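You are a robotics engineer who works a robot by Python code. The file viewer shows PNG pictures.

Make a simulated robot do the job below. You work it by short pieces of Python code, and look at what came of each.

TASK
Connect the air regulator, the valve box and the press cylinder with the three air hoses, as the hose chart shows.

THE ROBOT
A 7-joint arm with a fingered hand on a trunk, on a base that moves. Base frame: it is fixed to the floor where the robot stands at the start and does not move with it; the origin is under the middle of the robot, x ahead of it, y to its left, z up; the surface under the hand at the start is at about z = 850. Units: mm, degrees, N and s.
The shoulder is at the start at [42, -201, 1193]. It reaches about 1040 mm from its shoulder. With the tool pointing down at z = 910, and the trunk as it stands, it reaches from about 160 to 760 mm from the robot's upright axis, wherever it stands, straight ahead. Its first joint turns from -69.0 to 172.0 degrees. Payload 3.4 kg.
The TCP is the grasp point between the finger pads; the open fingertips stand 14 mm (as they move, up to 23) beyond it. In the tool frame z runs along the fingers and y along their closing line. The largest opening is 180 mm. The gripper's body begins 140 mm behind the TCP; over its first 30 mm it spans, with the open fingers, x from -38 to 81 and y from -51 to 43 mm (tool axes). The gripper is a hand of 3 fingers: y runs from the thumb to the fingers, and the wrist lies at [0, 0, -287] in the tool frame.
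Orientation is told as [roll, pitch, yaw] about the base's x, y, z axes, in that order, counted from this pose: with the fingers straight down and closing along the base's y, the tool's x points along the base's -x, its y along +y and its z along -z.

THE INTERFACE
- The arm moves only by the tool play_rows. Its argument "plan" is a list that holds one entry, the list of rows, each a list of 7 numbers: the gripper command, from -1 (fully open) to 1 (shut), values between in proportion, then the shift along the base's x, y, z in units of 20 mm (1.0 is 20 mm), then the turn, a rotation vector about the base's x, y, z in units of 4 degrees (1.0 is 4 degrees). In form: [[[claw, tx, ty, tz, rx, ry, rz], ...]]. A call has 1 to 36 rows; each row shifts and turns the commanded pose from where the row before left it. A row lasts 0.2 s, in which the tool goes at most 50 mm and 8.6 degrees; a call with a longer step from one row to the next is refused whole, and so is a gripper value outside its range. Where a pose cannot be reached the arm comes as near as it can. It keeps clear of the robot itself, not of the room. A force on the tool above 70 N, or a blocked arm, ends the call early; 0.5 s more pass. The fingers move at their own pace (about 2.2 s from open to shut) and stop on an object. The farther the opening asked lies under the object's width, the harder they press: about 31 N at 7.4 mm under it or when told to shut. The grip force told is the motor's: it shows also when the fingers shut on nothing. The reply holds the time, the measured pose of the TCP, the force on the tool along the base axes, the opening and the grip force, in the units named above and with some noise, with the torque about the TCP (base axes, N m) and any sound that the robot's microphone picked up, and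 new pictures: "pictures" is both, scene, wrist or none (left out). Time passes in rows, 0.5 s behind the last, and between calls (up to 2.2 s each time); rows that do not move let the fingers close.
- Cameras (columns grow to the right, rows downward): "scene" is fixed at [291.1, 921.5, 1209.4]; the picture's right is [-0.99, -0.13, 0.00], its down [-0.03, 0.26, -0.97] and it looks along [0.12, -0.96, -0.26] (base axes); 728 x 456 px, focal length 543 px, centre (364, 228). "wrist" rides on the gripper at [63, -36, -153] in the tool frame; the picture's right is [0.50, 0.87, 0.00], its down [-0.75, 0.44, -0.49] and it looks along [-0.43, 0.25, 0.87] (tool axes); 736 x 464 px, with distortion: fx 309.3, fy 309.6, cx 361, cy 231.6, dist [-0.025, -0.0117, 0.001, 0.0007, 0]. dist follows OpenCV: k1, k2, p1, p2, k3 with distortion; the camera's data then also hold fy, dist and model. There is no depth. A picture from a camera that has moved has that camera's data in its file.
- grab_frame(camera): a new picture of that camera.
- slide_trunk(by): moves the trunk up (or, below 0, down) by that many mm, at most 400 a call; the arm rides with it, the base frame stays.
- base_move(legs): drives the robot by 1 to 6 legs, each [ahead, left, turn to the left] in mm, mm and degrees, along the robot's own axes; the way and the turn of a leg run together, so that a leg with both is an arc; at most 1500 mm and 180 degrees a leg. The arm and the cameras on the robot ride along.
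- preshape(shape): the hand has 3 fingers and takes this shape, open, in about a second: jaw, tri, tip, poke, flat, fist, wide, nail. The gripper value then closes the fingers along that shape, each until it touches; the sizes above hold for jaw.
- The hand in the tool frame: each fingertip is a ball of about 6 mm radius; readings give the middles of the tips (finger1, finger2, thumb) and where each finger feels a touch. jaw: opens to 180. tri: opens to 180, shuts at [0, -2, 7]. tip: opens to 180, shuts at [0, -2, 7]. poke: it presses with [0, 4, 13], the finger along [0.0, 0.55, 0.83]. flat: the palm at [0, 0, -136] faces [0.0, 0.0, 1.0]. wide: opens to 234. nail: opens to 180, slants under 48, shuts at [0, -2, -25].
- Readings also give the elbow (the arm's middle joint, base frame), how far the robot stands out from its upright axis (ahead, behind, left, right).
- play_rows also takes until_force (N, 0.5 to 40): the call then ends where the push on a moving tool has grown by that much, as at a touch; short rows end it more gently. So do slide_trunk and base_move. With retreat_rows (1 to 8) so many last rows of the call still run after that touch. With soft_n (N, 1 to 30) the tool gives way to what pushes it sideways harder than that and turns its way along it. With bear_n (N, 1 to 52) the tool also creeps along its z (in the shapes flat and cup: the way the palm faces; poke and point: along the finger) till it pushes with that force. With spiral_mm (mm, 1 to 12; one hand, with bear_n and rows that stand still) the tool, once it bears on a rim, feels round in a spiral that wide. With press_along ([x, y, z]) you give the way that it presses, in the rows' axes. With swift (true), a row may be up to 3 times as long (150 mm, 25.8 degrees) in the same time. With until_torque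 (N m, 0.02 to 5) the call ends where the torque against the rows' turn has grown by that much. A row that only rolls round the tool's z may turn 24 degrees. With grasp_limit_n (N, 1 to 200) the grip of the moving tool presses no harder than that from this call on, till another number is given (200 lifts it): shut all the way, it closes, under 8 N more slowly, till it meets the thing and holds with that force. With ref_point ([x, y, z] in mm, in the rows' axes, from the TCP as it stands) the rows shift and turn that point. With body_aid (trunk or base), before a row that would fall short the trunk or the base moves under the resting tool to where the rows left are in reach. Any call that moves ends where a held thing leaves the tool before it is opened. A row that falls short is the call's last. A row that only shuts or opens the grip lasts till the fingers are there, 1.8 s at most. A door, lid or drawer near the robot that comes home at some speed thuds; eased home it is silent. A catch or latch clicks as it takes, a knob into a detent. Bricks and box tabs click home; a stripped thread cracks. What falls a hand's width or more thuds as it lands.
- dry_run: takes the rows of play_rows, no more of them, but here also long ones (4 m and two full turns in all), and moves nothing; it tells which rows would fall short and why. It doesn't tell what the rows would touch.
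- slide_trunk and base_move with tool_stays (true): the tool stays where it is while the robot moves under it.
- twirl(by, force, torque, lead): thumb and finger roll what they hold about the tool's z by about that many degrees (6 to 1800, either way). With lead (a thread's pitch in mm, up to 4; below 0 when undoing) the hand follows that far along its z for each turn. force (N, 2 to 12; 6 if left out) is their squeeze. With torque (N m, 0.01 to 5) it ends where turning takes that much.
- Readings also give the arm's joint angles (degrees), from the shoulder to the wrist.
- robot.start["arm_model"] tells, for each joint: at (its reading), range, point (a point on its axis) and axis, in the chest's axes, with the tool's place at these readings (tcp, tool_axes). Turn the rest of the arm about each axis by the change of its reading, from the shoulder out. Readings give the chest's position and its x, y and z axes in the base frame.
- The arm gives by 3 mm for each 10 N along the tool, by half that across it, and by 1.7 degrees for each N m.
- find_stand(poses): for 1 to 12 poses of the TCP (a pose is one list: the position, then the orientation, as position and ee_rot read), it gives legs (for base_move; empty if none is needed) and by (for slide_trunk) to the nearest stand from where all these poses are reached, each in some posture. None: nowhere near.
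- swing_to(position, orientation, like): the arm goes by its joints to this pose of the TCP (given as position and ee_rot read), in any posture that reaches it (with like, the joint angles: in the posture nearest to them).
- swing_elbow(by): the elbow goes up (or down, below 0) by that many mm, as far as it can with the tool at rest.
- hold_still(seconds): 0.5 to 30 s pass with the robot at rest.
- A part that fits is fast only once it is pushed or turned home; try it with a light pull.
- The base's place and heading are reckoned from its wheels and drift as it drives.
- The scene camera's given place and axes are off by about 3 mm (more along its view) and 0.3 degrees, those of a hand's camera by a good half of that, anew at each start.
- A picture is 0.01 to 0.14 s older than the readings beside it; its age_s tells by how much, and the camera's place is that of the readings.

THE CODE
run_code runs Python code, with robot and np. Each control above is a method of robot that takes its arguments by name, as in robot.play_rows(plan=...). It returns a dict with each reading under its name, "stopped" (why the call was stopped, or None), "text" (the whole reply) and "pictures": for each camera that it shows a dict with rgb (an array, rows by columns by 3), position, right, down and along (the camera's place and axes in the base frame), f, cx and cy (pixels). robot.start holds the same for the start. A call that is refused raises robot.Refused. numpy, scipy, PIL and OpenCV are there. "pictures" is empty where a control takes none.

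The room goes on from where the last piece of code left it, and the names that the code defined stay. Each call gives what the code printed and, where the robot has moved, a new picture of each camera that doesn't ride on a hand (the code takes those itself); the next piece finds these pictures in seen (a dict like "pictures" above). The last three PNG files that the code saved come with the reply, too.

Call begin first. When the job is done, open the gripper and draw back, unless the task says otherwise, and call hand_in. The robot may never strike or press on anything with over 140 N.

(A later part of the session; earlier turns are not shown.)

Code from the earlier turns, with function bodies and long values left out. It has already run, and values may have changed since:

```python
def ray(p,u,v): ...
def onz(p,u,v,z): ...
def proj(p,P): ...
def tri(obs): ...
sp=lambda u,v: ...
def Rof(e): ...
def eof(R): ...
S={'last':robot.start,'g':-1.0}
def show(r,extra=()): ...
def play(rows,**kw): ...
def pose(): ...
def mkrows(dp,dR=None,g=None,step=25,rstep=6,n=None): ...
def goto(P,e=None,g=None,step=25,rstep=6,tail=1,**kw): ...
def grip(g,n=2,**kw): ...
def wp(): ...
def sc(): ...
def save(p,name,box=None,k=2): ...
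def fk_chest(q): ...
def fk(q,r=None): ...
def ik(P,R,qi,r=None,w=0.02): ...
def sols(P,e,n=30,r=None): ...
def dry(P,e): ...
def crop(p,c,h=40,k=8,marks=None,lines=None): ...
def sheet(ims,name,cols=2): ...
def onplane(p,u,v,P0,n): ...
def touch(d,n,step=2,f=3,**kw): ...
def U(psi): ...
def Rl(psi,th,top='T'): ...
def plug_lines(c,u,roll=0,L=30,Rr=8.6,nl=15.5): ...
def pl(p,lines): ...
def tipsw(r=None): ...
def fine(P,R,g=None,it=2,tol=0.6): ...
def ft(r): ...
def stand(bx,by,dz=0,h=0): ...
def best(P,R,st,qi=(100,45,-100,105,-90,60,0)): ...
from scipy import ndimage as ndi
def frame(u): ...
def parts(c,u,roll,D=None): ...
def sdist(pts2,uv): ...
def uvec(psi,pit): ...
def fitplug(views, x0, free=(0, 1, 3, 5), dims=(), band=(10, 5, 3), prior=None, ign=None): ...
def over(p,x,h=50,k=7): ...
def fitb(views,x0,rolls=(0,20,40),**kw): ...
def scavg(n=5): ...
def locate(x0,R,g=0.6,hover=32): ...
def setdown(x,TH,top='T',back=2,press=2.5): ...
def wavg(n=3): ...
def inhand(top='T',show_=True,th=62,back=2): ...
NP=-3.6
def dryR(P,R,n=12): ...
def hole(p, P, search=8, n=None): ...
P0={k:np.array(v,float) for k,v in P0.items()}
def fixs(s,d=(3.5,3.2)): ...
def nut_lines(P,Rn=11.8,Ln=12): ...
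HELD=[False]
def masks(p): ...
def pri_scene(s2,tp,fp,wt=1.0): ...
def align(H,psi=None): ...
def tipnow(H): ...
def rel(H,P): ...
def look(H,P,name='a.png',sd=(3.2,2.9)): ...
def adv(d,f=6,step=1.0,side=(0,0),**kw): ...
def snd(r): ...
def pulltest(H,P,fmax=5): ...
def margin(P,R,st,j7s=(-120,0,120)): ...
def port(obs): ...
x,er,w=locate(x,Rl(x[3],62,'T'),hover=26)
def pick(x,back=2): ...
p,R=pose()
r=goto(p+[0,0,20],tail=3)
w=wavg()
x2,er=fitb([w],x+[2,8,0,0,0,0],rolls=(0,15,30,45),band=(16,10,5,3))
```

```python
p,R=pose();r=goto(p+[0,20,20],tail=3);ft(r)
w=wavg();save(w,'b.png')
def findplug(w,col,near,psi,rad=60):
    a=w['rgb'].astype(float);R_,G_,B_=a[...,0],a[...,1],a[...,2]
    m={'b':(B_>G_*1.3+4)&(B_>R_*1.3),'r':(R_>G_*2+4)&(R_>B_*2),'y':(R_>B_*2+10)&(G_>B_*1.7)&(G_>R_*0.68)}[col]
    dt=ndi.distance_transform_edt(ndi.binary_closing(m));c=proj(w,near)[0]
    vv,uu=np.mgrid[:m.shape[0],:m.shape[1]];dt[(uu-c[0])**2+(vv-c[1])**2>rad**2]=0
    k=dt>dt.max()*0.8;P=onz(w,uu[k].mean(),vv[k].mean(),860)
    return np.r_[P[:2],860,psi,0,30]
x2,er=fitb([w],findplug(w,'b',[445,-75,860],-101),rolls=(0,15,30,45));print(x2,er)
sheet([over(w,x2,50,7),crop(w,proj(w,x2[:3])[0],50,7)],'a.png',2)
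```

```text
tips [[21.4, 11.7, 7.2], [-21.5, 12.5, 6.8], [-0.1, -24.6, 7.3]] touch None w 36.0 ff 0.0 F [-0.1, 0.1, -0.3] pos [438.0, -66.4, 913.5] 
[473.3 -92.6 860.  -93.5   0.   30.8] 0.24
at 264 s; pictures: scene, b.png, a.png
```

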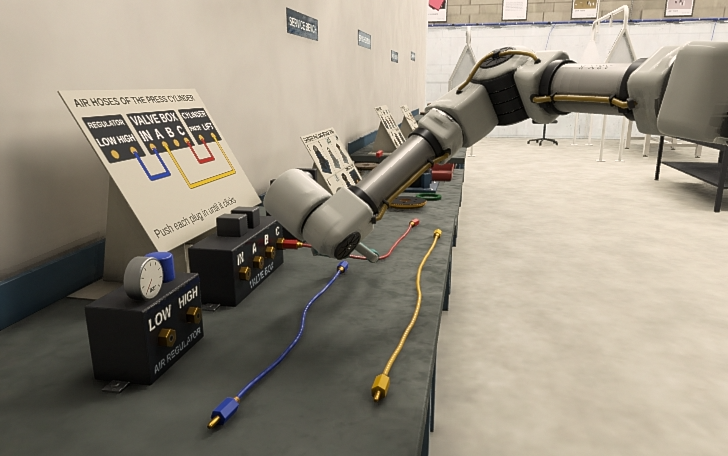

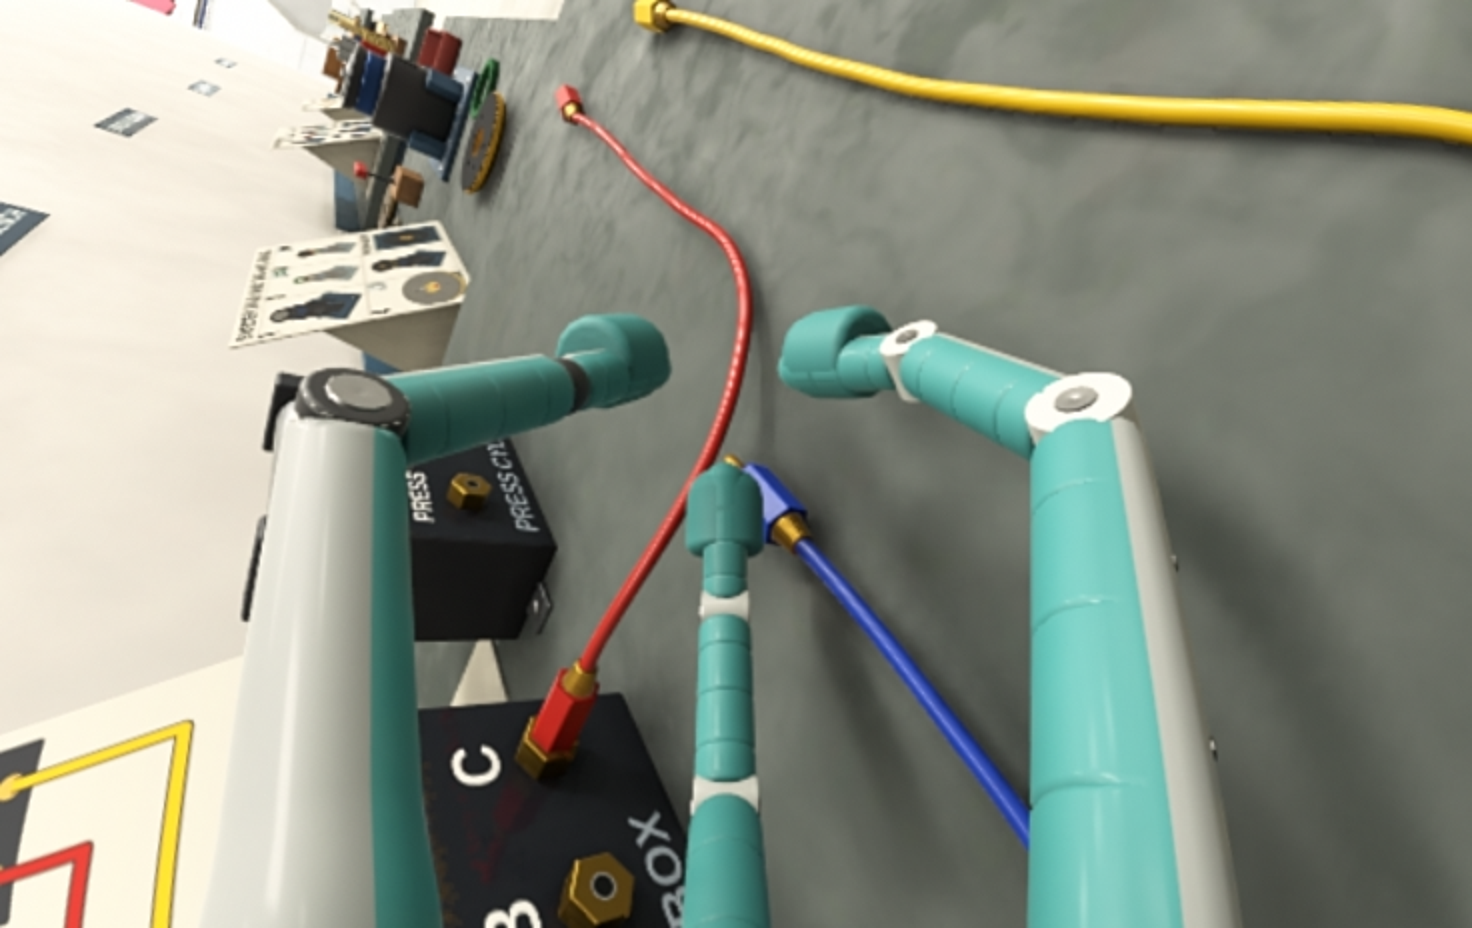

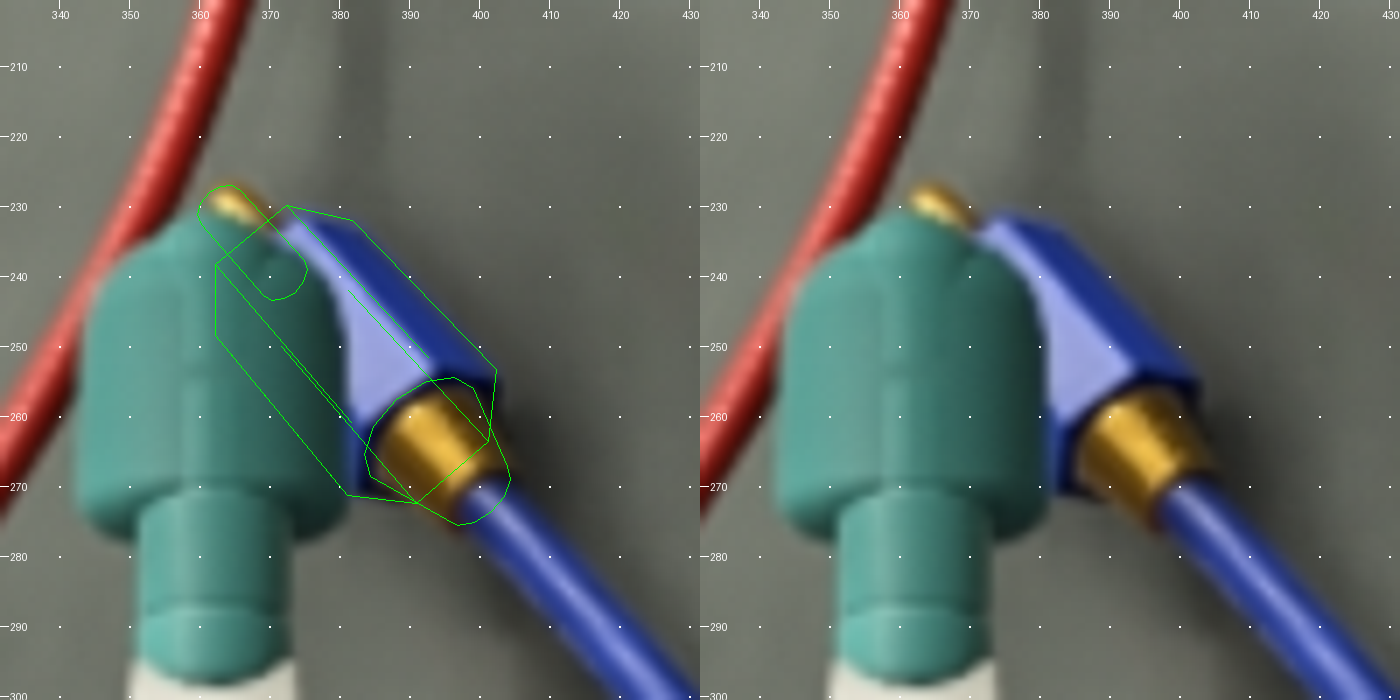

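```python
vs=[w]
R=Rl(-93.5,62,'T')
for P in ([473,-50,915],[500,-50,930]):
    r=goto(P,R,g=0.3,tail=3);vs.append(wavg(2))
show(r,['joint angles','elbow'])
def colmask(w,col):
    a=w['rgb'].astype(float);R_,G_,B_=a[...,0],a[...,1],a[...,2]
    return {'b':(B_>G_*1.2+4)&(B_>R_*1.2),'r':(R_>G_*1.45+4)&(R_>B_*1.45)&(G_<B_*1.5+5),'y':(R_>B_*1.6+10)&(G_>B_*1.4)&(G_>R_*0.6),'t':(G_>R_*1.15+2)&(G_>B_*0.93)}[col]
def carve(vs,col,lo,hi,st=2,nmin=2):
    G=np.stack(np.meshgrid(*[np.arange(a,b,st) for a,b in zip(lo,hi)],indexing='ij'),-1).reshape(-1,3).astype(float)
    hit=np.zeros(len(G));bad=np.zeros(len(G),bool)
    for v in vs:
        q=np.round(proj(v,G)).astype(int);ok=(q[:,0]>=0)&(q[:,0]<v['rgb'].shape[1])&(q[:,1]>=0)&(q[:,1]<v['rgb'].shape[0]);q=np.where(ok[:,None],q,0)
        m=colmask(v,col)[q[:,1],q[:,0]]&ok;t=colmask(v,'t')[q[:,1],q[:,0]]|~ok
        hit+=m;bad|=~(m|t)
    return G[(hit>=nmin)&~bad]
G=carve(vs,'r',(420,-200,850),(550,-80,910),nmin=3)
for xx in range(420,550,10):
    g=G[np.abs(G[:,0]-xx)<3]
    if len(g):print(xx,g.mean(0),g.std(0))
x2,er=fitb(vs,x2,rolls=(0,15,30,45),free=range(6));print(x2,er)
sheet([over(v,x2,50,7) for v in vs[1:]],'a.png')
```

```text
stopped:None | position:[501.1, -50.0, 930.7] | ee_rot:[-62.0, -0.2, -3.5] | wrist_force:[0.7, 0.1, 0.0] | wrist_torque:[0.0, 0.0, 0.01] | width:63.0 | finger_force:0.1 | joint angles:[104.2, 51.7, -130.3, 95.3, 52.0, -105.2, -39.2] | elbow:[211.6, 62.5, 1220.5]
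420 [ 421.  -140.4  865.7] [ 1.  13.6 10.4]
430 [ 430.  -132.5  867.9] [ 1.6 15.4 11.8]
440 [ 440.1 -126.5  869.2] [ 1.6 16.6 12.7]
450 [ 450.1 -120.   872.2] [ 1.6 18.2 14.1]
460 [ 460.  -118.3  872.5] [ 1.6 17.  13.5]
470 [ 470.  -125.4  866.4] [ 1.6 12.5 10.4]
480 [ 480.1 -119.6  872.3] [ 1.6 21.4 18. ]
490 [ 490.1 -107.6  883.6] [ 1.6 17.2 13.8]
500 [ 500.  -112.9  880.1] [ 1.6 17.6 14.8]
510 [ 510.  -118.7  876.4] [ 1.6 19.1 16.5]
520 [ 520.  -119.4  877.3] [ 1.6 19.4 16.8]
530 [ 530.  -121.1  877.6] [ 1.6 19.2 16.6]
540 [ 540.  -122.9  877.9] [ 1.6 19.7 16.9]
[476.8 -98.8 851.8 -95.2  -0.4  29.2] 0.266
at 266 s; pictures: scene, a.png
```

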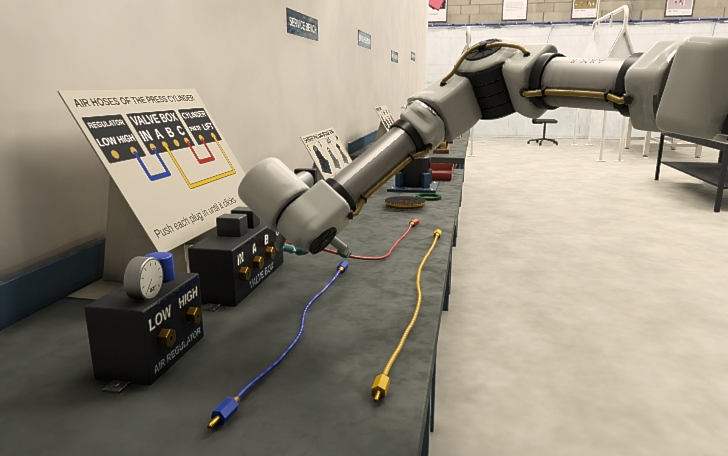

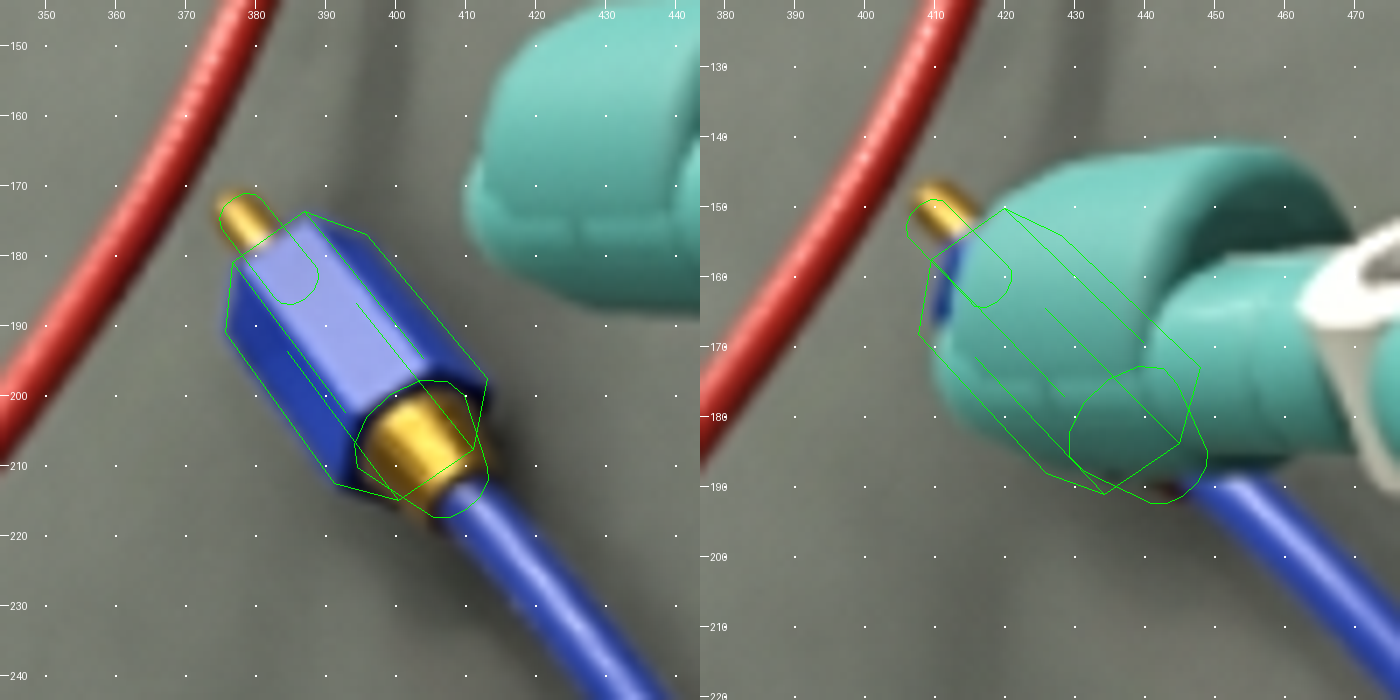

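```python
x,er=fitb([vs[1]],[474,-92,858.8,-95,0,30],rolls=(30,),free=(0,1,3));print(x,er)
def setdown2(x,back=3,frm=28,TH=62):
    R=Rl(x[3],TH,'T');u=U(x[3])
    mid=x[:3]-back*u;mid[2]=858
    Tg=mid-R@np.array([0,7.5,7])
    r=goto(Tg-frm*u+[0,0,30],R,g=0.64,tail=0)
    r=fine(Tg-frm*u+[0,0,7],R,g=0.64)
    if frm: r=goto(Tg+[0,0,7],R,step=4,until_force=5,tail=0);ft(r);r=fine(Tg+[0,0,7],R)
    r=touch([0,0,-1],12,step=1.0,f=2.5);ft(r)
    return r
def check(x):
    HELD[0]=True;w=wavg();y,er=fitb([w],x,rolls=(30,),free=(0,1,3),band=(8,5,3));HELD[0]=False
    tp=tipsw();m=(tp[0]+tp[1])/2;u,a,b=frame(U(y[3]));p,R=pose()
    print('plug',y,er,'centre from side fingers: ahead %.1f left %.1f'%((y[:3]-m)@u,(y[:3]-m)@a),'hand heading %.1f'%np.degrees(np.arctan2(R[1,2],R[0,2])))
    return y,w
r=setdown2(x)
x,w=check(x);sheet([over(w,x,50,7),crop(w,(362,200),50,7)],'a.png')
```

```text
[474.6 -90.9 858.8 -94.6   0.   30. ] 0.245
  tips [[19.1, 11.3, 6.5], [-18.8, 11.0, 7.0], [0.2, -23.0, 8.3]] touch None w 31.3 ff 0.0 F [0.2, -0.5, -0.2] pos [475.8, -87.9, 873.8] 
  tips [[19.0, 9.6, 7.0], [-19.0, 10.9, 8.3], [0.2, -23.0, 8.3]] touch [[25.4, 19.3, 7.0], [-26.4, 19.4, 6.7], None] w 30.7 ff 0.1 F [0.5, -0.5, 2.0] pos [474.6, -85.6, 869.0] stopped in row 8: the force on the tool changed by as much as was asked; the commanded pose now lies on the row's line, as far along as the tool got
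plug [474.3 -91.6 858.8 -94.8   0.   30. ] 0.261 centre from side fingers: ahead 4.0 left 0.2 hand heading -94.5
at 275 s; pictures: scene, a.png
```

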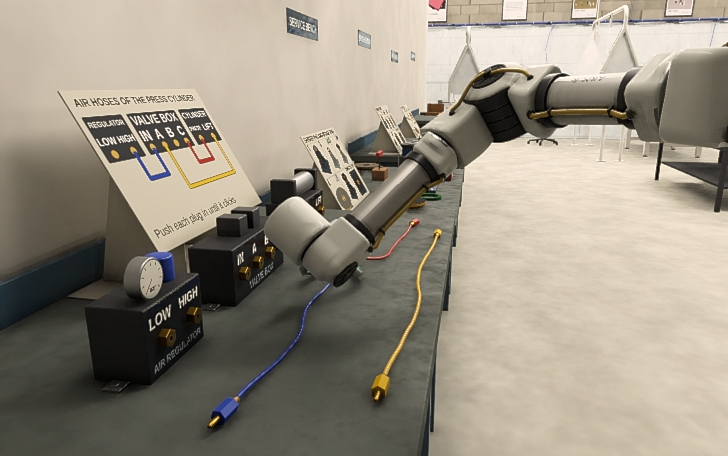

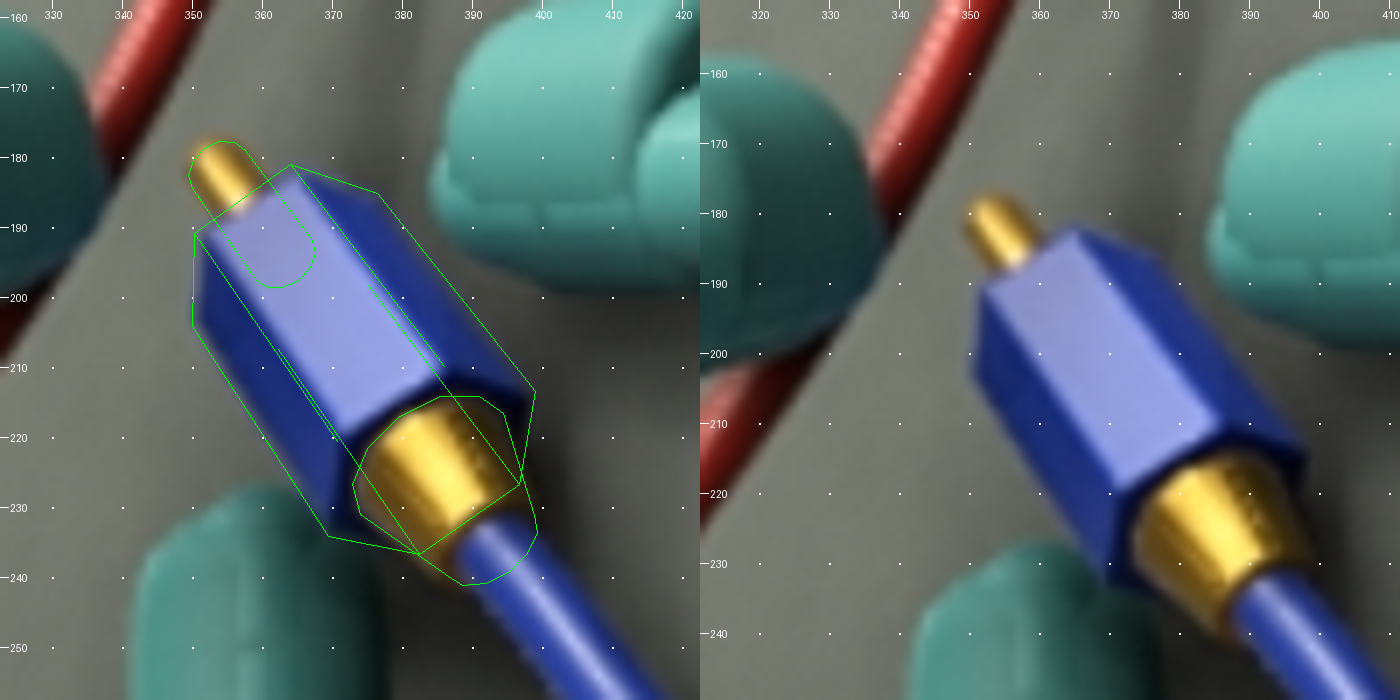

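```python
def slowgrip(press=3.5):
    ims=[]
    r=play([[0.72,0,0,-press/20,0,0,0],[0.72,0,0,0,0,0,0]]);ft(r);ims.append(crop(wp(),(362,200),50,5))
    for lim in (4,8,13,20):
        r=grip(1,5,grasp_limit_n=lim);print(lim,tipsw()[:,2]);ft(r);ims.append(crop(wp(),(362,200),50,5))
        t=np.array(r['fingertips'])
        if r['stopped'] or t[0,0]-t[1,0]<22 or min(t[0,1],t[1,1])<2: print('ABORT');sheet(ims,'a.png',3);return False
    r=play([[1,0,0,2/20,0,0,0]]*3+[[1,0,0,0,0,0,0]]);ft(r)
    r=robot.hold_still(seconds=3);S['last']=r;ft(r)
    ims.append(crop(wp(),(362,200),50,5));sheet(ims,'a.png',3);return True
ok=slowgrip()
```

```text
tips [[16.1, 8.3, 6.2], [-15.1, 8.6, 6.2], [-0.4, -20.6, 8.6]] touch [[22.7, 16.1, 7.4], [-22.6, 16.2, 6.3], None] w 23.7 ff 0.1 F [-0.9, -0.1, 4.3] pos [475.1, -85.3, 867.1] 
4 [858.7 858.4 873.4]
  tips [[14.2, 6.0, 7.5], [-14.7, 6.0, 8.3], [-0.2, -10.4, 7.1]] touch [[10.1, 5.5, 7.7], [-8.6, 5.6, 8.3], [-0.3, -6.7, 9.0]] w 13.2 ff 4.4 F [0.3, -0.9, 1.6] pos [473.8, -87.3, 867.5] 
8 [860.6 859.9 873.4]
  tips [[13.0, 4.6, 6.3], [-13.0, 5.2, 6.8], [-0.3, -10.3, 7.2]] touch [[10.9, 5.1, 7.1], [-9.4, 4.6, 7.1], [-0.5, -6.9, 8.8]] w 13.1 ff 8.0 F [0.0, 0.4, 1.7] pos [473.9, -87.3, 867.6] 
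13 [860.7 860.  872.4]
  tips [[13.0, 4.6, 6.3], [-13.0, 5.2, 6.8], [0.3, -8.3, 5.7]] touch [[9.8, 4.9, 6.7], [-9.0, 5.2, 7.5], [-0.7, -6.2, 8.6]] w 13.1 ff 12.7 F [0.5, -0.2, 2.5] pos [473.8, -87.4, 867.7] 
20 [861.  860.3 872. ]
  tips [[13.0, 4.6, 6.3], [-13.0, 5.2, 6.8], [0.5, -7.9, 6.4]] touch [[9.9, 5.1, 6.8], [-10.0, 4.8, 6.9], [0.0, -5.1, 7.2]] w 13.5 ff 20.0 F [0.0, -1.2, 3.1] pos [473.8, -87.4, 868.0] 
  tips [[13.0, 4.6, 6.3], [-12.2, 5.8, 6.9], [0.5, -7.9, 6.4]] touch [[9.8, 5.1, 7.4], [-8.1, 5.7, 7.6], [0.1, -4.9, 7.6]] w 13.2 ff 19.8 F [0.5, 0.2, 0.3] pos [474.4, -86.3, 873.0] 
  tips [[13.3, 5.9, 7.1], [-12.2, 5.8, 6.9], [0.5, -7.9, 6.4]] touch [[10.1, 5.9, 7.5], [-9.3, 5.8, 7.4], [-0.3, -5.5, 7.1]] w 12.2 ff 20.1 F [-0.2, 0.2, 0.1] pos [474.4, -86.3, 873.0]
at 286 s; pictures: scene, a.png
```

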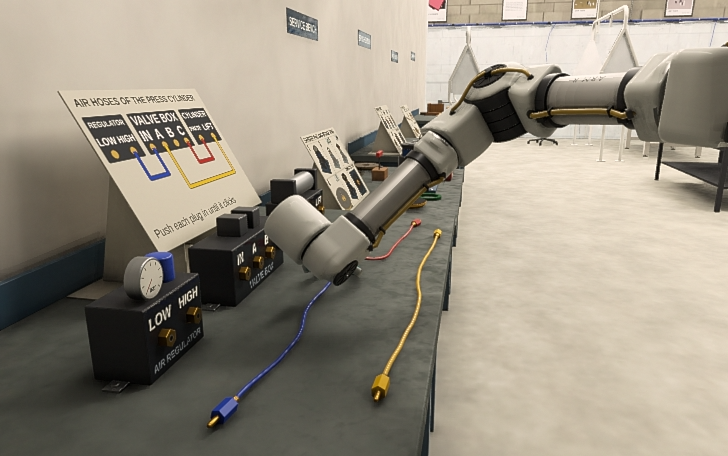

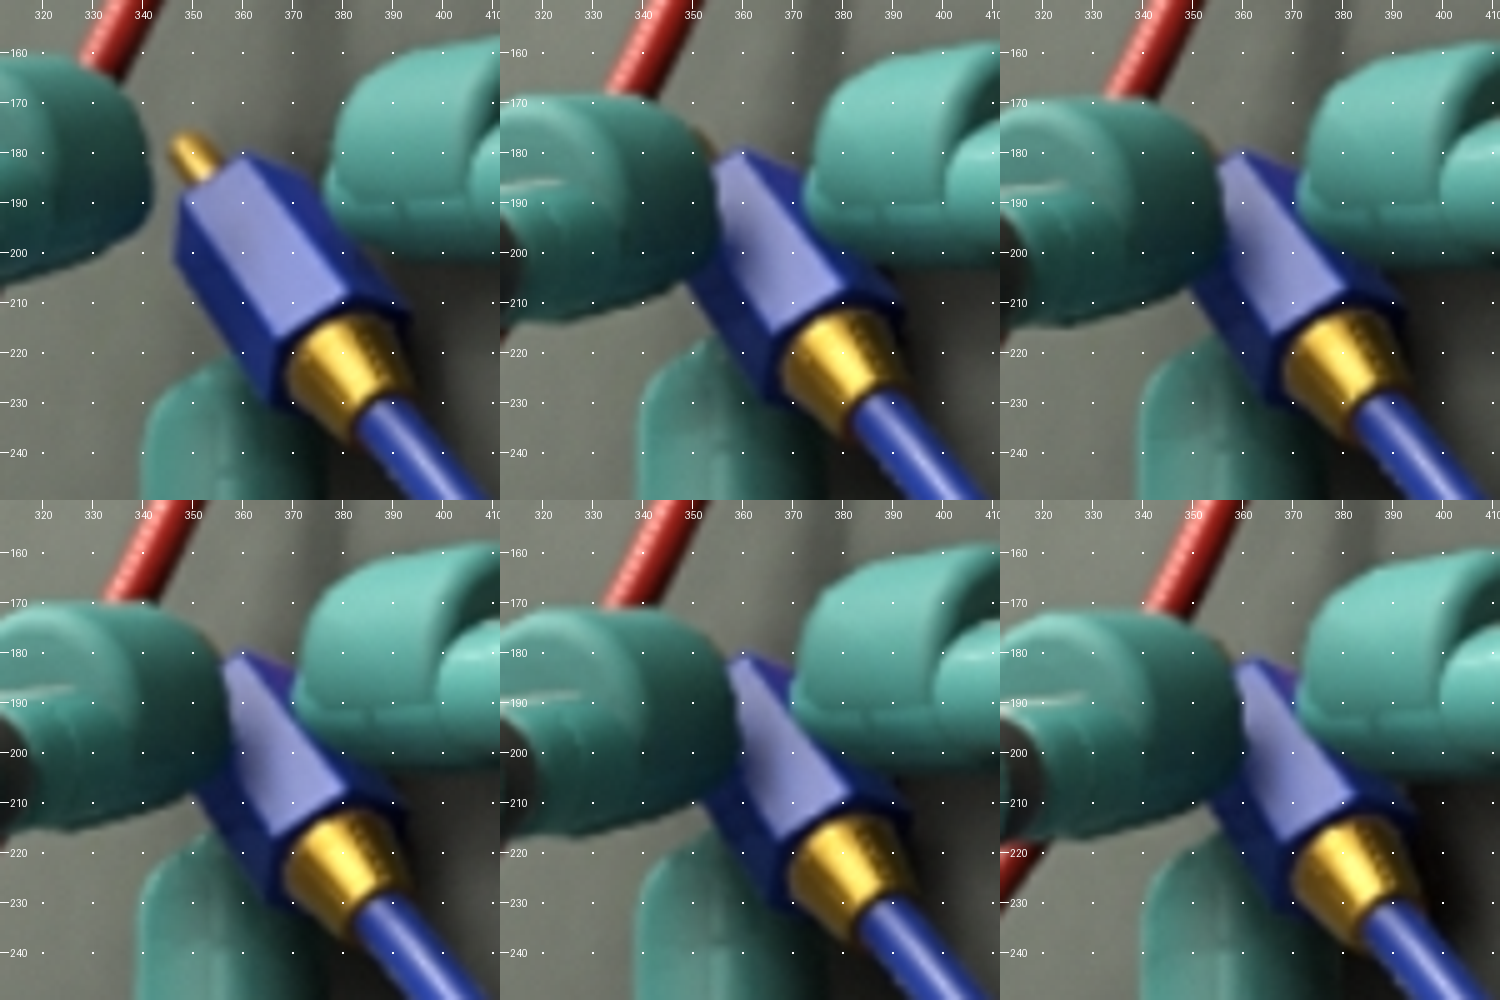

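```python
H0=dict(tip=np.array([-0.5,-8.0,39.5]),u=np.array([0,-0.39,0.92]))
def held():
    r=S['last'];return r['finger_force']>10 and r.get('touch') is not None and sum(t is not None for t in r['touch'])>=2
def carry(way,th1=66):
    # way: list of (position, heading, lean)
    for i,(P,ps,th) in enumerate(way):
        r=goto(P,Rl(ps,th,'T'),step=10,rstep=4,tail=0 if i<len(way)-1 else 3,until_force=10);show(r,['joint angles','elbow'])
        if r['stopped'] or not held(): print('STOP');return False
    return True
PI=np.array([604.6,81.8,900.6]);Rg=Rl(NP,66,'T');Pp=PI-Rg@H0['tip']-32*U(NP);print(Pp)
p,R=pose()
ok=carry([(p+[2,32,6],-94.5,62),([482,-40,912],-80,62),([495,0,915],-52,63),([512,45,912],-25,65),(Pp,NP,66)])
w=wavg();s=fixs(scavg(),(3.2,2.9));ft(S['last'])
sheet([crop(w,(350,185),55,7),crop(s,proj(s,pose()[0]+[25,0,-8])[0],38,10,marks=proj(s,[P0['IN'],P0['A']]))],'a.png')
```

```text
[533.4  85.8 909.4]
stopped:None | position:[475.4, -55.3, 877.1] | ee_rot:[-61.7, -0.1, -4.8] | wrist_force:[-0.1, -0.9, 0.8] | wrist_torque:[-0.02, -0.03, 0.02] | width:12.2 | finger_force:19.7 | joint angles:[96.8, 53.9, -127.0, 96.0, 48.8, -105.0, -35.5] | elbow:[200.7, 53.8, 1185.9]
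stopped:None | position:[481.3, -39.7, 913.5] | ee_rot:[-61.6, 0.2, 10.1] | wrist_force:[0.1, 1.0, -0.3] | wrist_torque:[-0.01, 0.0, 0.02] | width:11.7 | finger_force:19.9 | joint angles:[102.3, 61.3, -129.5, 109.4, 37.3, -102.8, -43.2] | elbow:[159.9, 26.9, 1203.2]
stopped:None | position:[497.3, 2.3, 914.5] | ee_rot:[-63.5, -0.2, 38.2] | wrist_force:[0.7, -0.7, -0.4] | wrist_torque:[0.01, 0.01, -0.03] | width:11.1 | finger_force:19.8 | joint angles:[94.9, 75.3, -124.9, 122.1, 9.5, -88.3, -58.7] | elbow:[78.8, -11.8, 1174.6]
stopped:None | position:[511.3, 43.9, 911.1] | ee_rot:[-64.5, -0.4, 65.0] | wrist_force:[-0.7, 0.2, -0.4] | wrist_torque:[0.01, 0.01, 0.01] | width:11.2 | finger_force:20.2 | joint angles:[92.8, 87.4, -125.9, 123.6, -10.1, -58.8, -68.4] | elbow:[-0.9, -31.7, 1170.8]
stopped:None | position:[533.4, 86.4, 909.7] | ee_rot:[-66.3, 0.2, 86.3] | wrist_force:[0.1, -0.6, -1.0] | wrist_torque:[-0.05, 0.01, 0.02] | width:11.1 | finger_force:21.0 | joint angles:[91.7, 91.3, -124.1, 115.6, -26.1, -30.4, -66.2] | elbow:[-28.0, -34.7, 1172.9]
  tips [[12.0, 5.8, 7.5], [-12.2, 5.8, 6.9], [0.0, -6.6, 6.1]] touch [[9.2, 5.7, 7.1], [-9.4, 6.0, 7.3], [0.0, -4.2, 7.7]] w 11.1 ff 21.0 F [0.1, -0.6, -1.0] pos [533.4, 86.4, 909.7]
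at 297 s; pictures: scene, a.png
```

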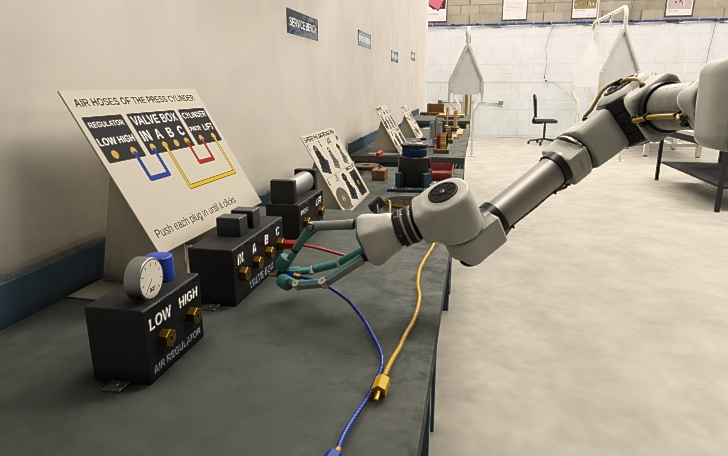

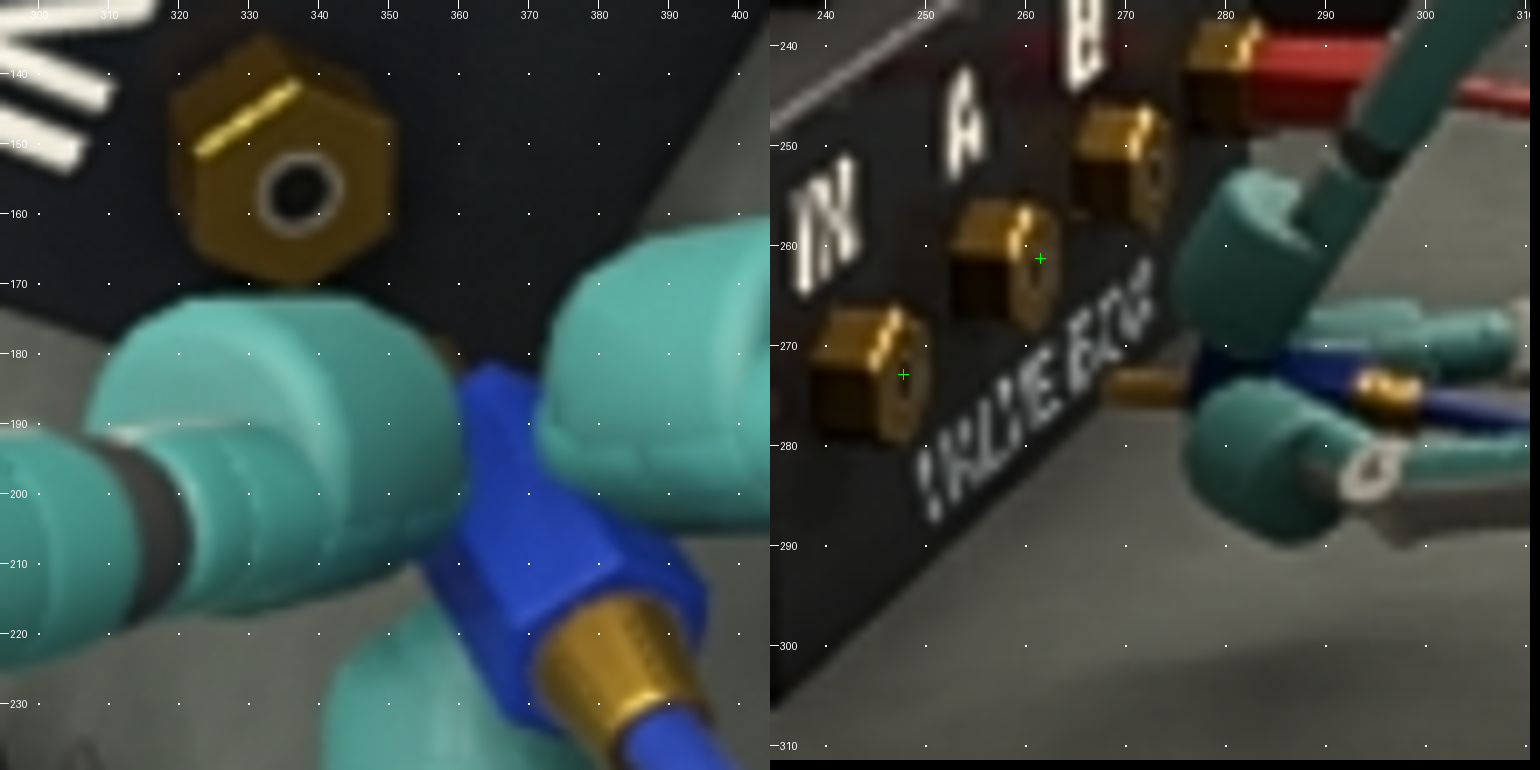

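```python
def scal(s,P,uv):
    s=fixs(s,(0,0));d=np.array(uv)-proj(s,P)[0];return fixs(s,d),tuple(d)
def measure(w,s,P,hole_s,tip_s,fe_s,tip_w,fe_w):
    uv,sco=hole(w,P);Pn=onplane(w,*uv,P,U(NP));print('hole',uv,sco,'shift',Pn-P)
    s2,sd=scal(s,Pn,hole_s);p,R=pose()
    tip,e1=tri([(s2,*tip_s),(w,*tip_w)]);fe,e2=tri([(s2,*fe_s),(w,*fe_w)]);d=tip-fe;u=d/np.linalg.norm(d)
    print('tri',tip,e1,fe,e2,'len %.1f yaw %.1f pitch %.1f'%(np.linalg.norm(d),np.degrees(np.arctan2(d[1],d[0])),np.degrees(np.arcsin(u[2]))),'tool',R.T@(tip-p),R.T@(fe-p))
    x=np.r_[tip-u*30.3,np.degrees(np.arctan2(d[1],d[0])),np.degrees(np.arcsin(u[2])),30]
    HELD[0]=True;y,er=fitb([w],x,rolls=(30,),free=range(5),prior=pri_scene(s2,tip_s,fe_s),band=(6,4,3));HELD[0]=False
    u2=uvec(y[3],y[4]);t2=y[:3]+30.3*u2;print('fit',t2,y[3:5],er,'tool',R.T@(t2-p))
    sheet([over(w,y,45,8),over(s2,y,22,16)],'b.png')
    um=u+u2;um/=np.linalg.norm(um)
    return dict(tip=R.T@((tip+t2)/2-p),u=R.T@um),Pn,sd
H,PI,sd=measure(w,s,PI,(247.0,273.5),(267.7,274.0),(299.3,275.5),(354.5,182.5),(388.5,234));print(H,sd)
Rg=align(H);print(eof(Rg))
r=goto(PI-18*U(NP)-Rg@H['tip'],Rg,step=6,rstep=2)
r=fine(PI-8*U(NP)-Rg@H['tip'],Rg);ft(r);print(rel(H,PI))
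w,s=look(H,PI,sd=sd)
```

```text
hole [337.4 156.9] 30.2 shift [0.  0.4 0.1]
tri [567.5  84.  901.7] [0.5 0.5] [512.8  86.2 902.9] [0.2 0.2] len 54.8 yaw -2.3 pitch -1.3 tool [ 0.2 -6.4 34.5] [  1.5  14.5 -16.1]
fit [570.1  83.5 899.5] [-3.5 -2. ] 0.32 tool [ 0.5 -5.5 37.8]
{'tip': array([ 0.3, -5.9, 36.1]), 'u': array([-0. , -0.4,  0.9])} (np.float64(3.0839990653596487), np.float64(4.027008488390834))
[-67.9   0.2  85.6]
  tips [[12.7, 5.5, 6.4], [-12.2, 5.8, 6.9], [0.0, -6.6, 6.1]] touch [[9.0, 6.5, 6.5], [-8.7, 5.6, 7.5], [-1.0, -3.7, 8.2]] w 11.1 ff 20.1 F [-0.1, 0.0, -0.5] pos [560.8, 84.9, 909.4] 
[-8.2 -1.1  0.6]
at 301 s; pictures: scene, b.png, a.png
```

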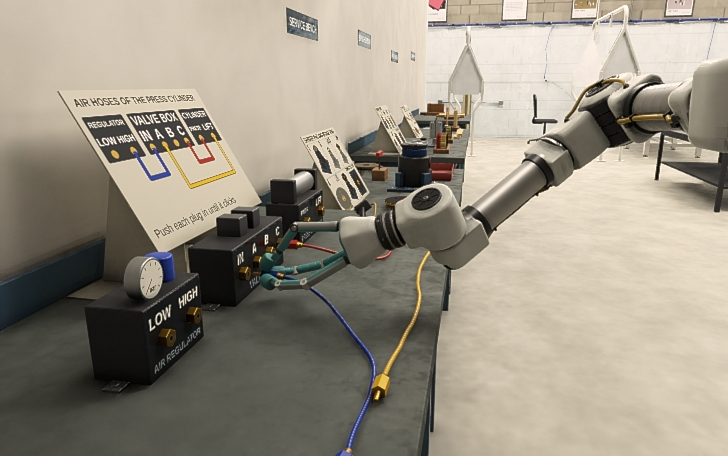

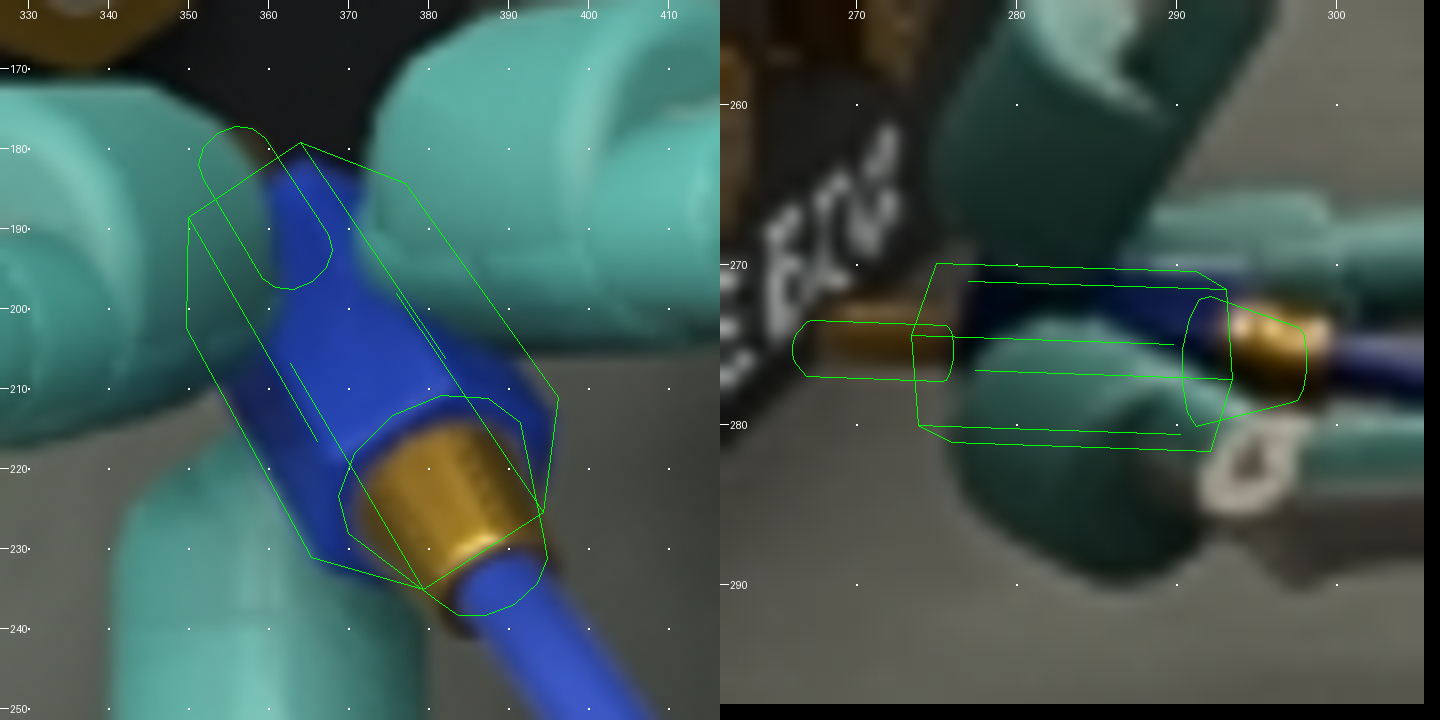

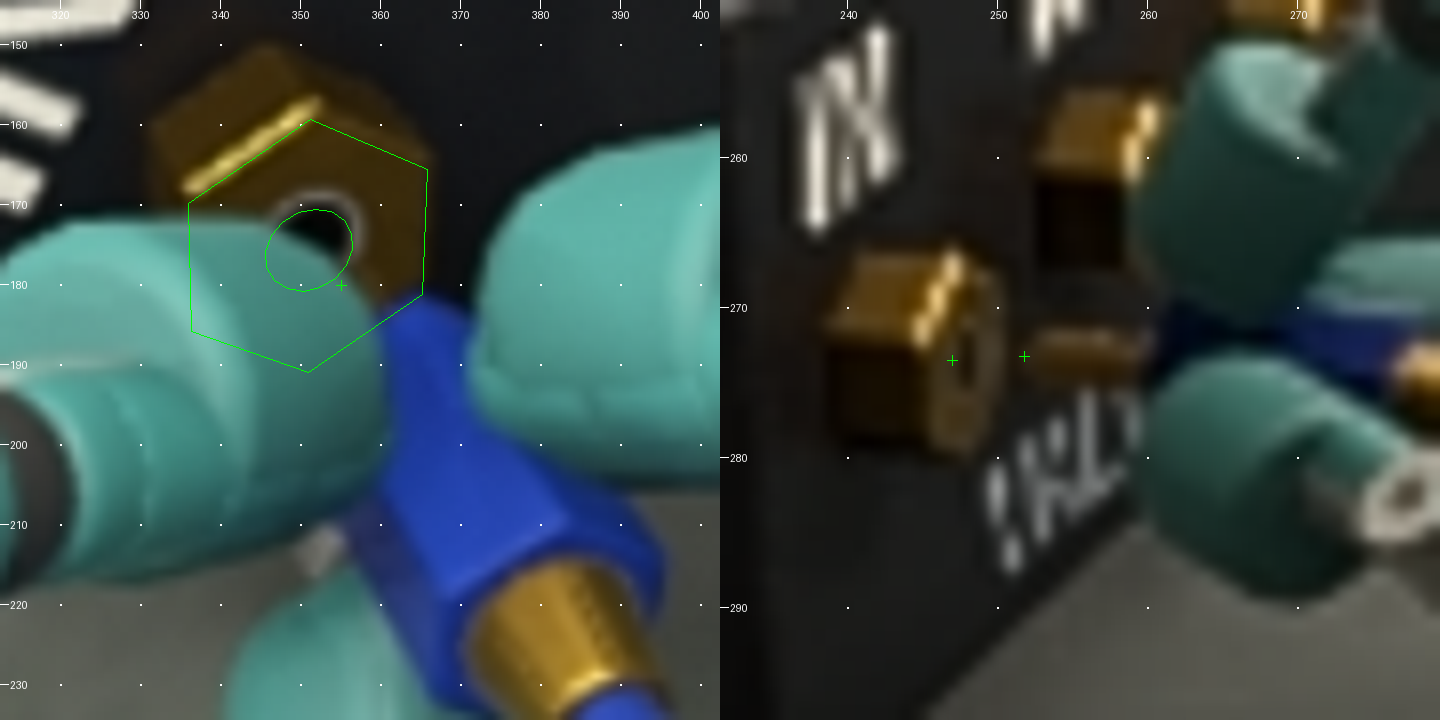

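```python
def insert(H,P,side=(0,0),fmax=24):
    d=rel(H,P)[0]
    r=adv(-d-3,side=side,f=5);print(rel(H,P),r['wrist_force'],r['stopped'])
    r=adv(11,f=6);print(rel(H,P),r['wrist_force'],r['stopped'])
    if rel(H,P)[0]<3.5 and np.array(r['wrist_force'])@U(NP)<-4.5: print('at the rim');return False
    for i in range(14):
        r=adv(2.5,f=12);F=np.array(r['wrist_force']);print(rel(H,P),F,r['width'],snd(r),r['stopped'] or '')
        if any('snap' in t or 'click' in t for t in snd(r)): return True
        if -F@U(NP)>fmax or not held() or (rel(H,P)[0]<7 and -F@U(NP)>10): return False
    return False
ok=insert(H,PI,side=(0,-0.4));print(ok)
w,s=look(H,PI,sd=sd)
```

```text
[-3.  -1.  -0.6] [1.0, -0.1, -0.4] None
[ 6.1 -1.5 -1.4] [-4.2, -0.1, 0.2] None
[ 9.1 -0.6 -0.8] [-3.7 -0.6  0.3] 11.2 [] 
[12.5 -1.6  0.5] [-4.7  0.3  0. ] 11.2 [] 
[12.5 -0.4 -0.3] [-7.3  1.   1.9] 12.0 [] 
[13.3 -0.1 -0.9] [-10.3   1.3   1.7] 12.1 [] 
[13.8 -0.3  0.2] [-13.4   1.5   2.7] 12.7 [] 
[18.2 -1.6 -0.2] [-10.5   0.4   2.9] 13.1 ['heard: snap'] 
True
at 312 s; pictures: scene, a.png
```

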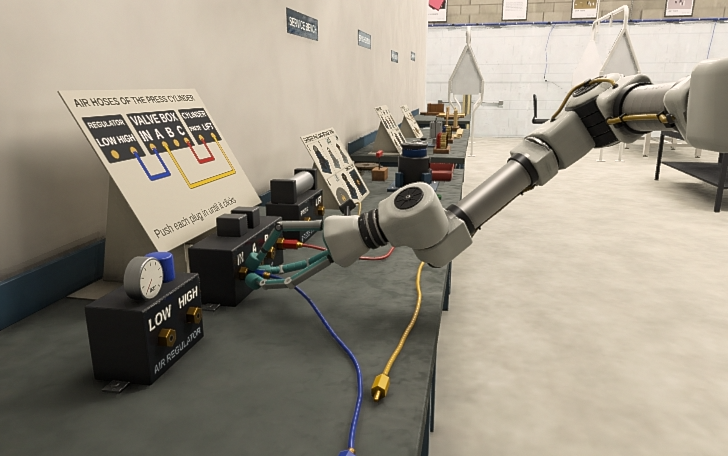

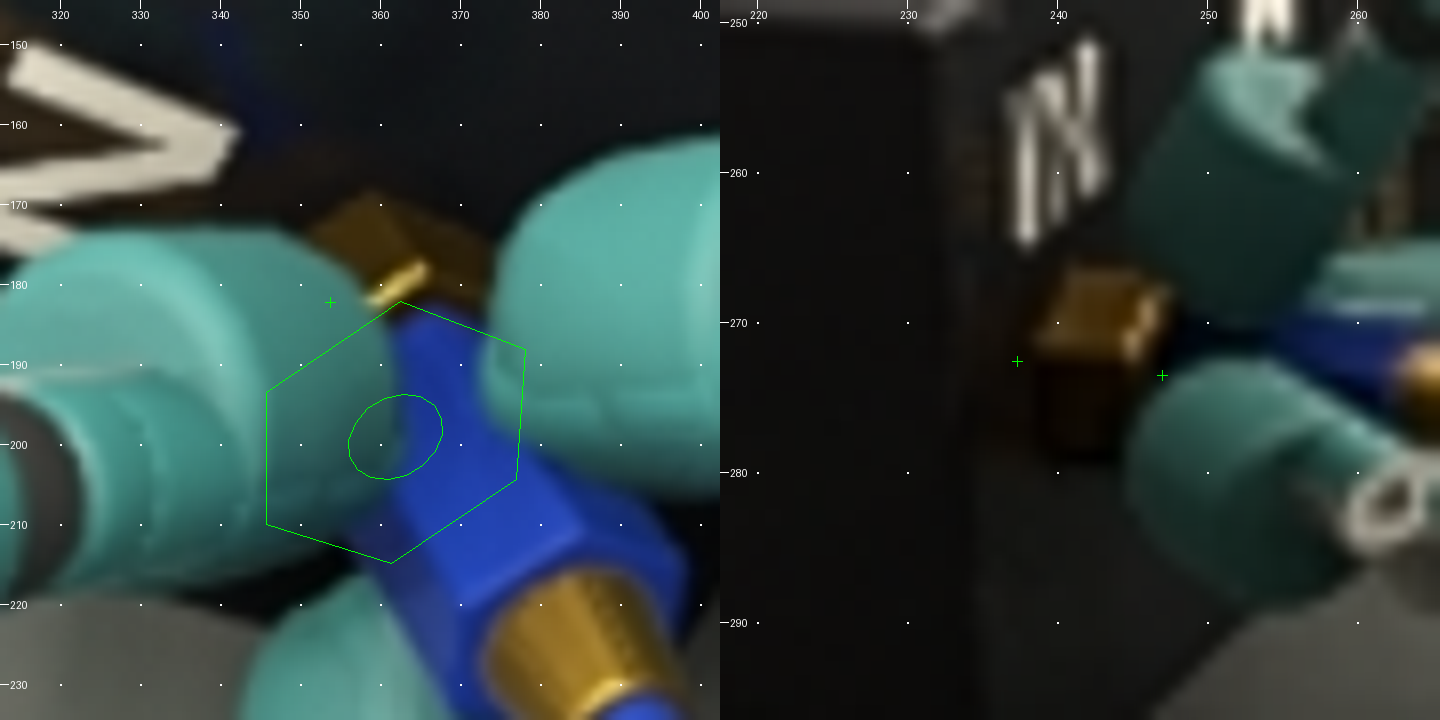

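```python
def finish(H,P,sd):
    F=pulltest(H,P)
    if F<3.5: print('pull test weak');return False
    r=adv(3,f=8);ft(r)
    r=grip(0.62,3);ft(r)
    w=wavg();s=fixs(scavg(),sd)
    sheet([crop(w,(362,200),45,8),crop(s,proj(s,P-12*U(NP))[0],24,15)],'a.png')
    p,R=pose()
    r=goto(p+[-12,1,35],g=0.58,step=5,until_force=6);ft(r)
    if r['stopped']: return False
    r=goto(p+[-40,0,90],step=15,until_force=6);ft(r);show(r,['joint angles','elbow'])
    return True
if finish(H,PI,sd):
    r=goto([480,250,1000],Rl(25,55,'T'),tail=0);show(r,['joint angles','elbow'])
    r=goto([440,400,960],Rl(70,55,'T'),tail=3);show(r,['joint angles','elbow'])
    w=wavg();save(w,'b.png')
```

```text
pull -9.1 [18.2 -1.5 -0.2] []
  pull -4.6 [18.  -1.5 -0.2] []
  pull -3.6 [17.8 -1.5 -0.1] []
  pull -0.9 [18.  -2.2  0.6] []
  pull 2.2 [17.6 -2.3  0.4] []
  pull 4.8 [16.9 -0.9 -0.5] []
  pull 8.5 [16.5 -0.9 -0.6] []
  tips [[13.9, 6.3, 5.8], [-13.1, 6.6, 6.9], [-0.2, -6.8, 6.1]] touch [[10.4, 6.0, 5.9], [-8.6, 5.4, 7.9], [-0.1, -4.1, 7.9]] w 12.0 ff 20.0 F [3.2, 0.6, 1.4] pos [585.8, 83.6, 908.2] 
  tips [[19.5, 11.7, 6.5], [-19.8, 10.9, 7.1], [-0.6, -23.8, 6.9]] touch None w 35.9 ff 0.1 F [0.1, -0.4, 0.0] pos [585.7, 82.3, 908.7] 
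  tips [[21.6, 13.1, 7.4], [-21.3, 12.1, 7.0], [-0.5, -25.0, 7.2]] touch None w 39.4 ff 0.1 F [-0.4, 0.6, -0.1] pos [574.4, 83.3, 942.8] 
  tips [[21.6, 13.1, 7.4], [-21.3, 12.1, 7.0], [-0.5, -25.0, 7.2]] touch None w 39.4 ff 0.1 F [-0.4, 0.2, 1.3] pos [545.2, 82.1, 1000.2] 
stopped:None | position:[545.2, 82.1, 1000.2] | ee_rot:[-67.9, 0.1, 85.4] | wrist_force:[-0.4, 0.2, 1.3] | wrist_torque:[-0.01, 0.0, -0.01] | width:39.4 | finger_force:0.1 | joint angles:[94.2, 94.6, -114.1, 123.3, -3.9, -33.2, -87.3] | elbow:[-46.3, -34.1, 1179.0]
stopped:None | position:[480.0, 249.9, 999.7] | ee_rot:[-54.9, 0.1, 114.9] | wrist_force:[0.8, -0.2, -0.5] | wrist_torque:[-0.02, -0.02, -0.01] | width:39.4 | finger_force:0.0 | joint angles:[85.1, 95.1, -93.2, 140.2, 48.6, -32.9, -140.0] | elbow:[-47.2, -34.8, 1191.5]
stopped:None | position:[440.4, 402.3, 958.6] | ee_rot:[-55.2, -0.2, 159.8] | wrist_force:[0.1, 0.7, -0.6] | wrist_torque:[0.0, 0.01, -0.04] | width:39.5 | finger_force:0.0 | joint angles:[107.9, 66.4, -148.0, 110.7, 0.4, 21.0, -116.3] | elbow:[108.1, 9.2, 1320.1]
at 331 s; pictures: scene, a.png, b.png
```

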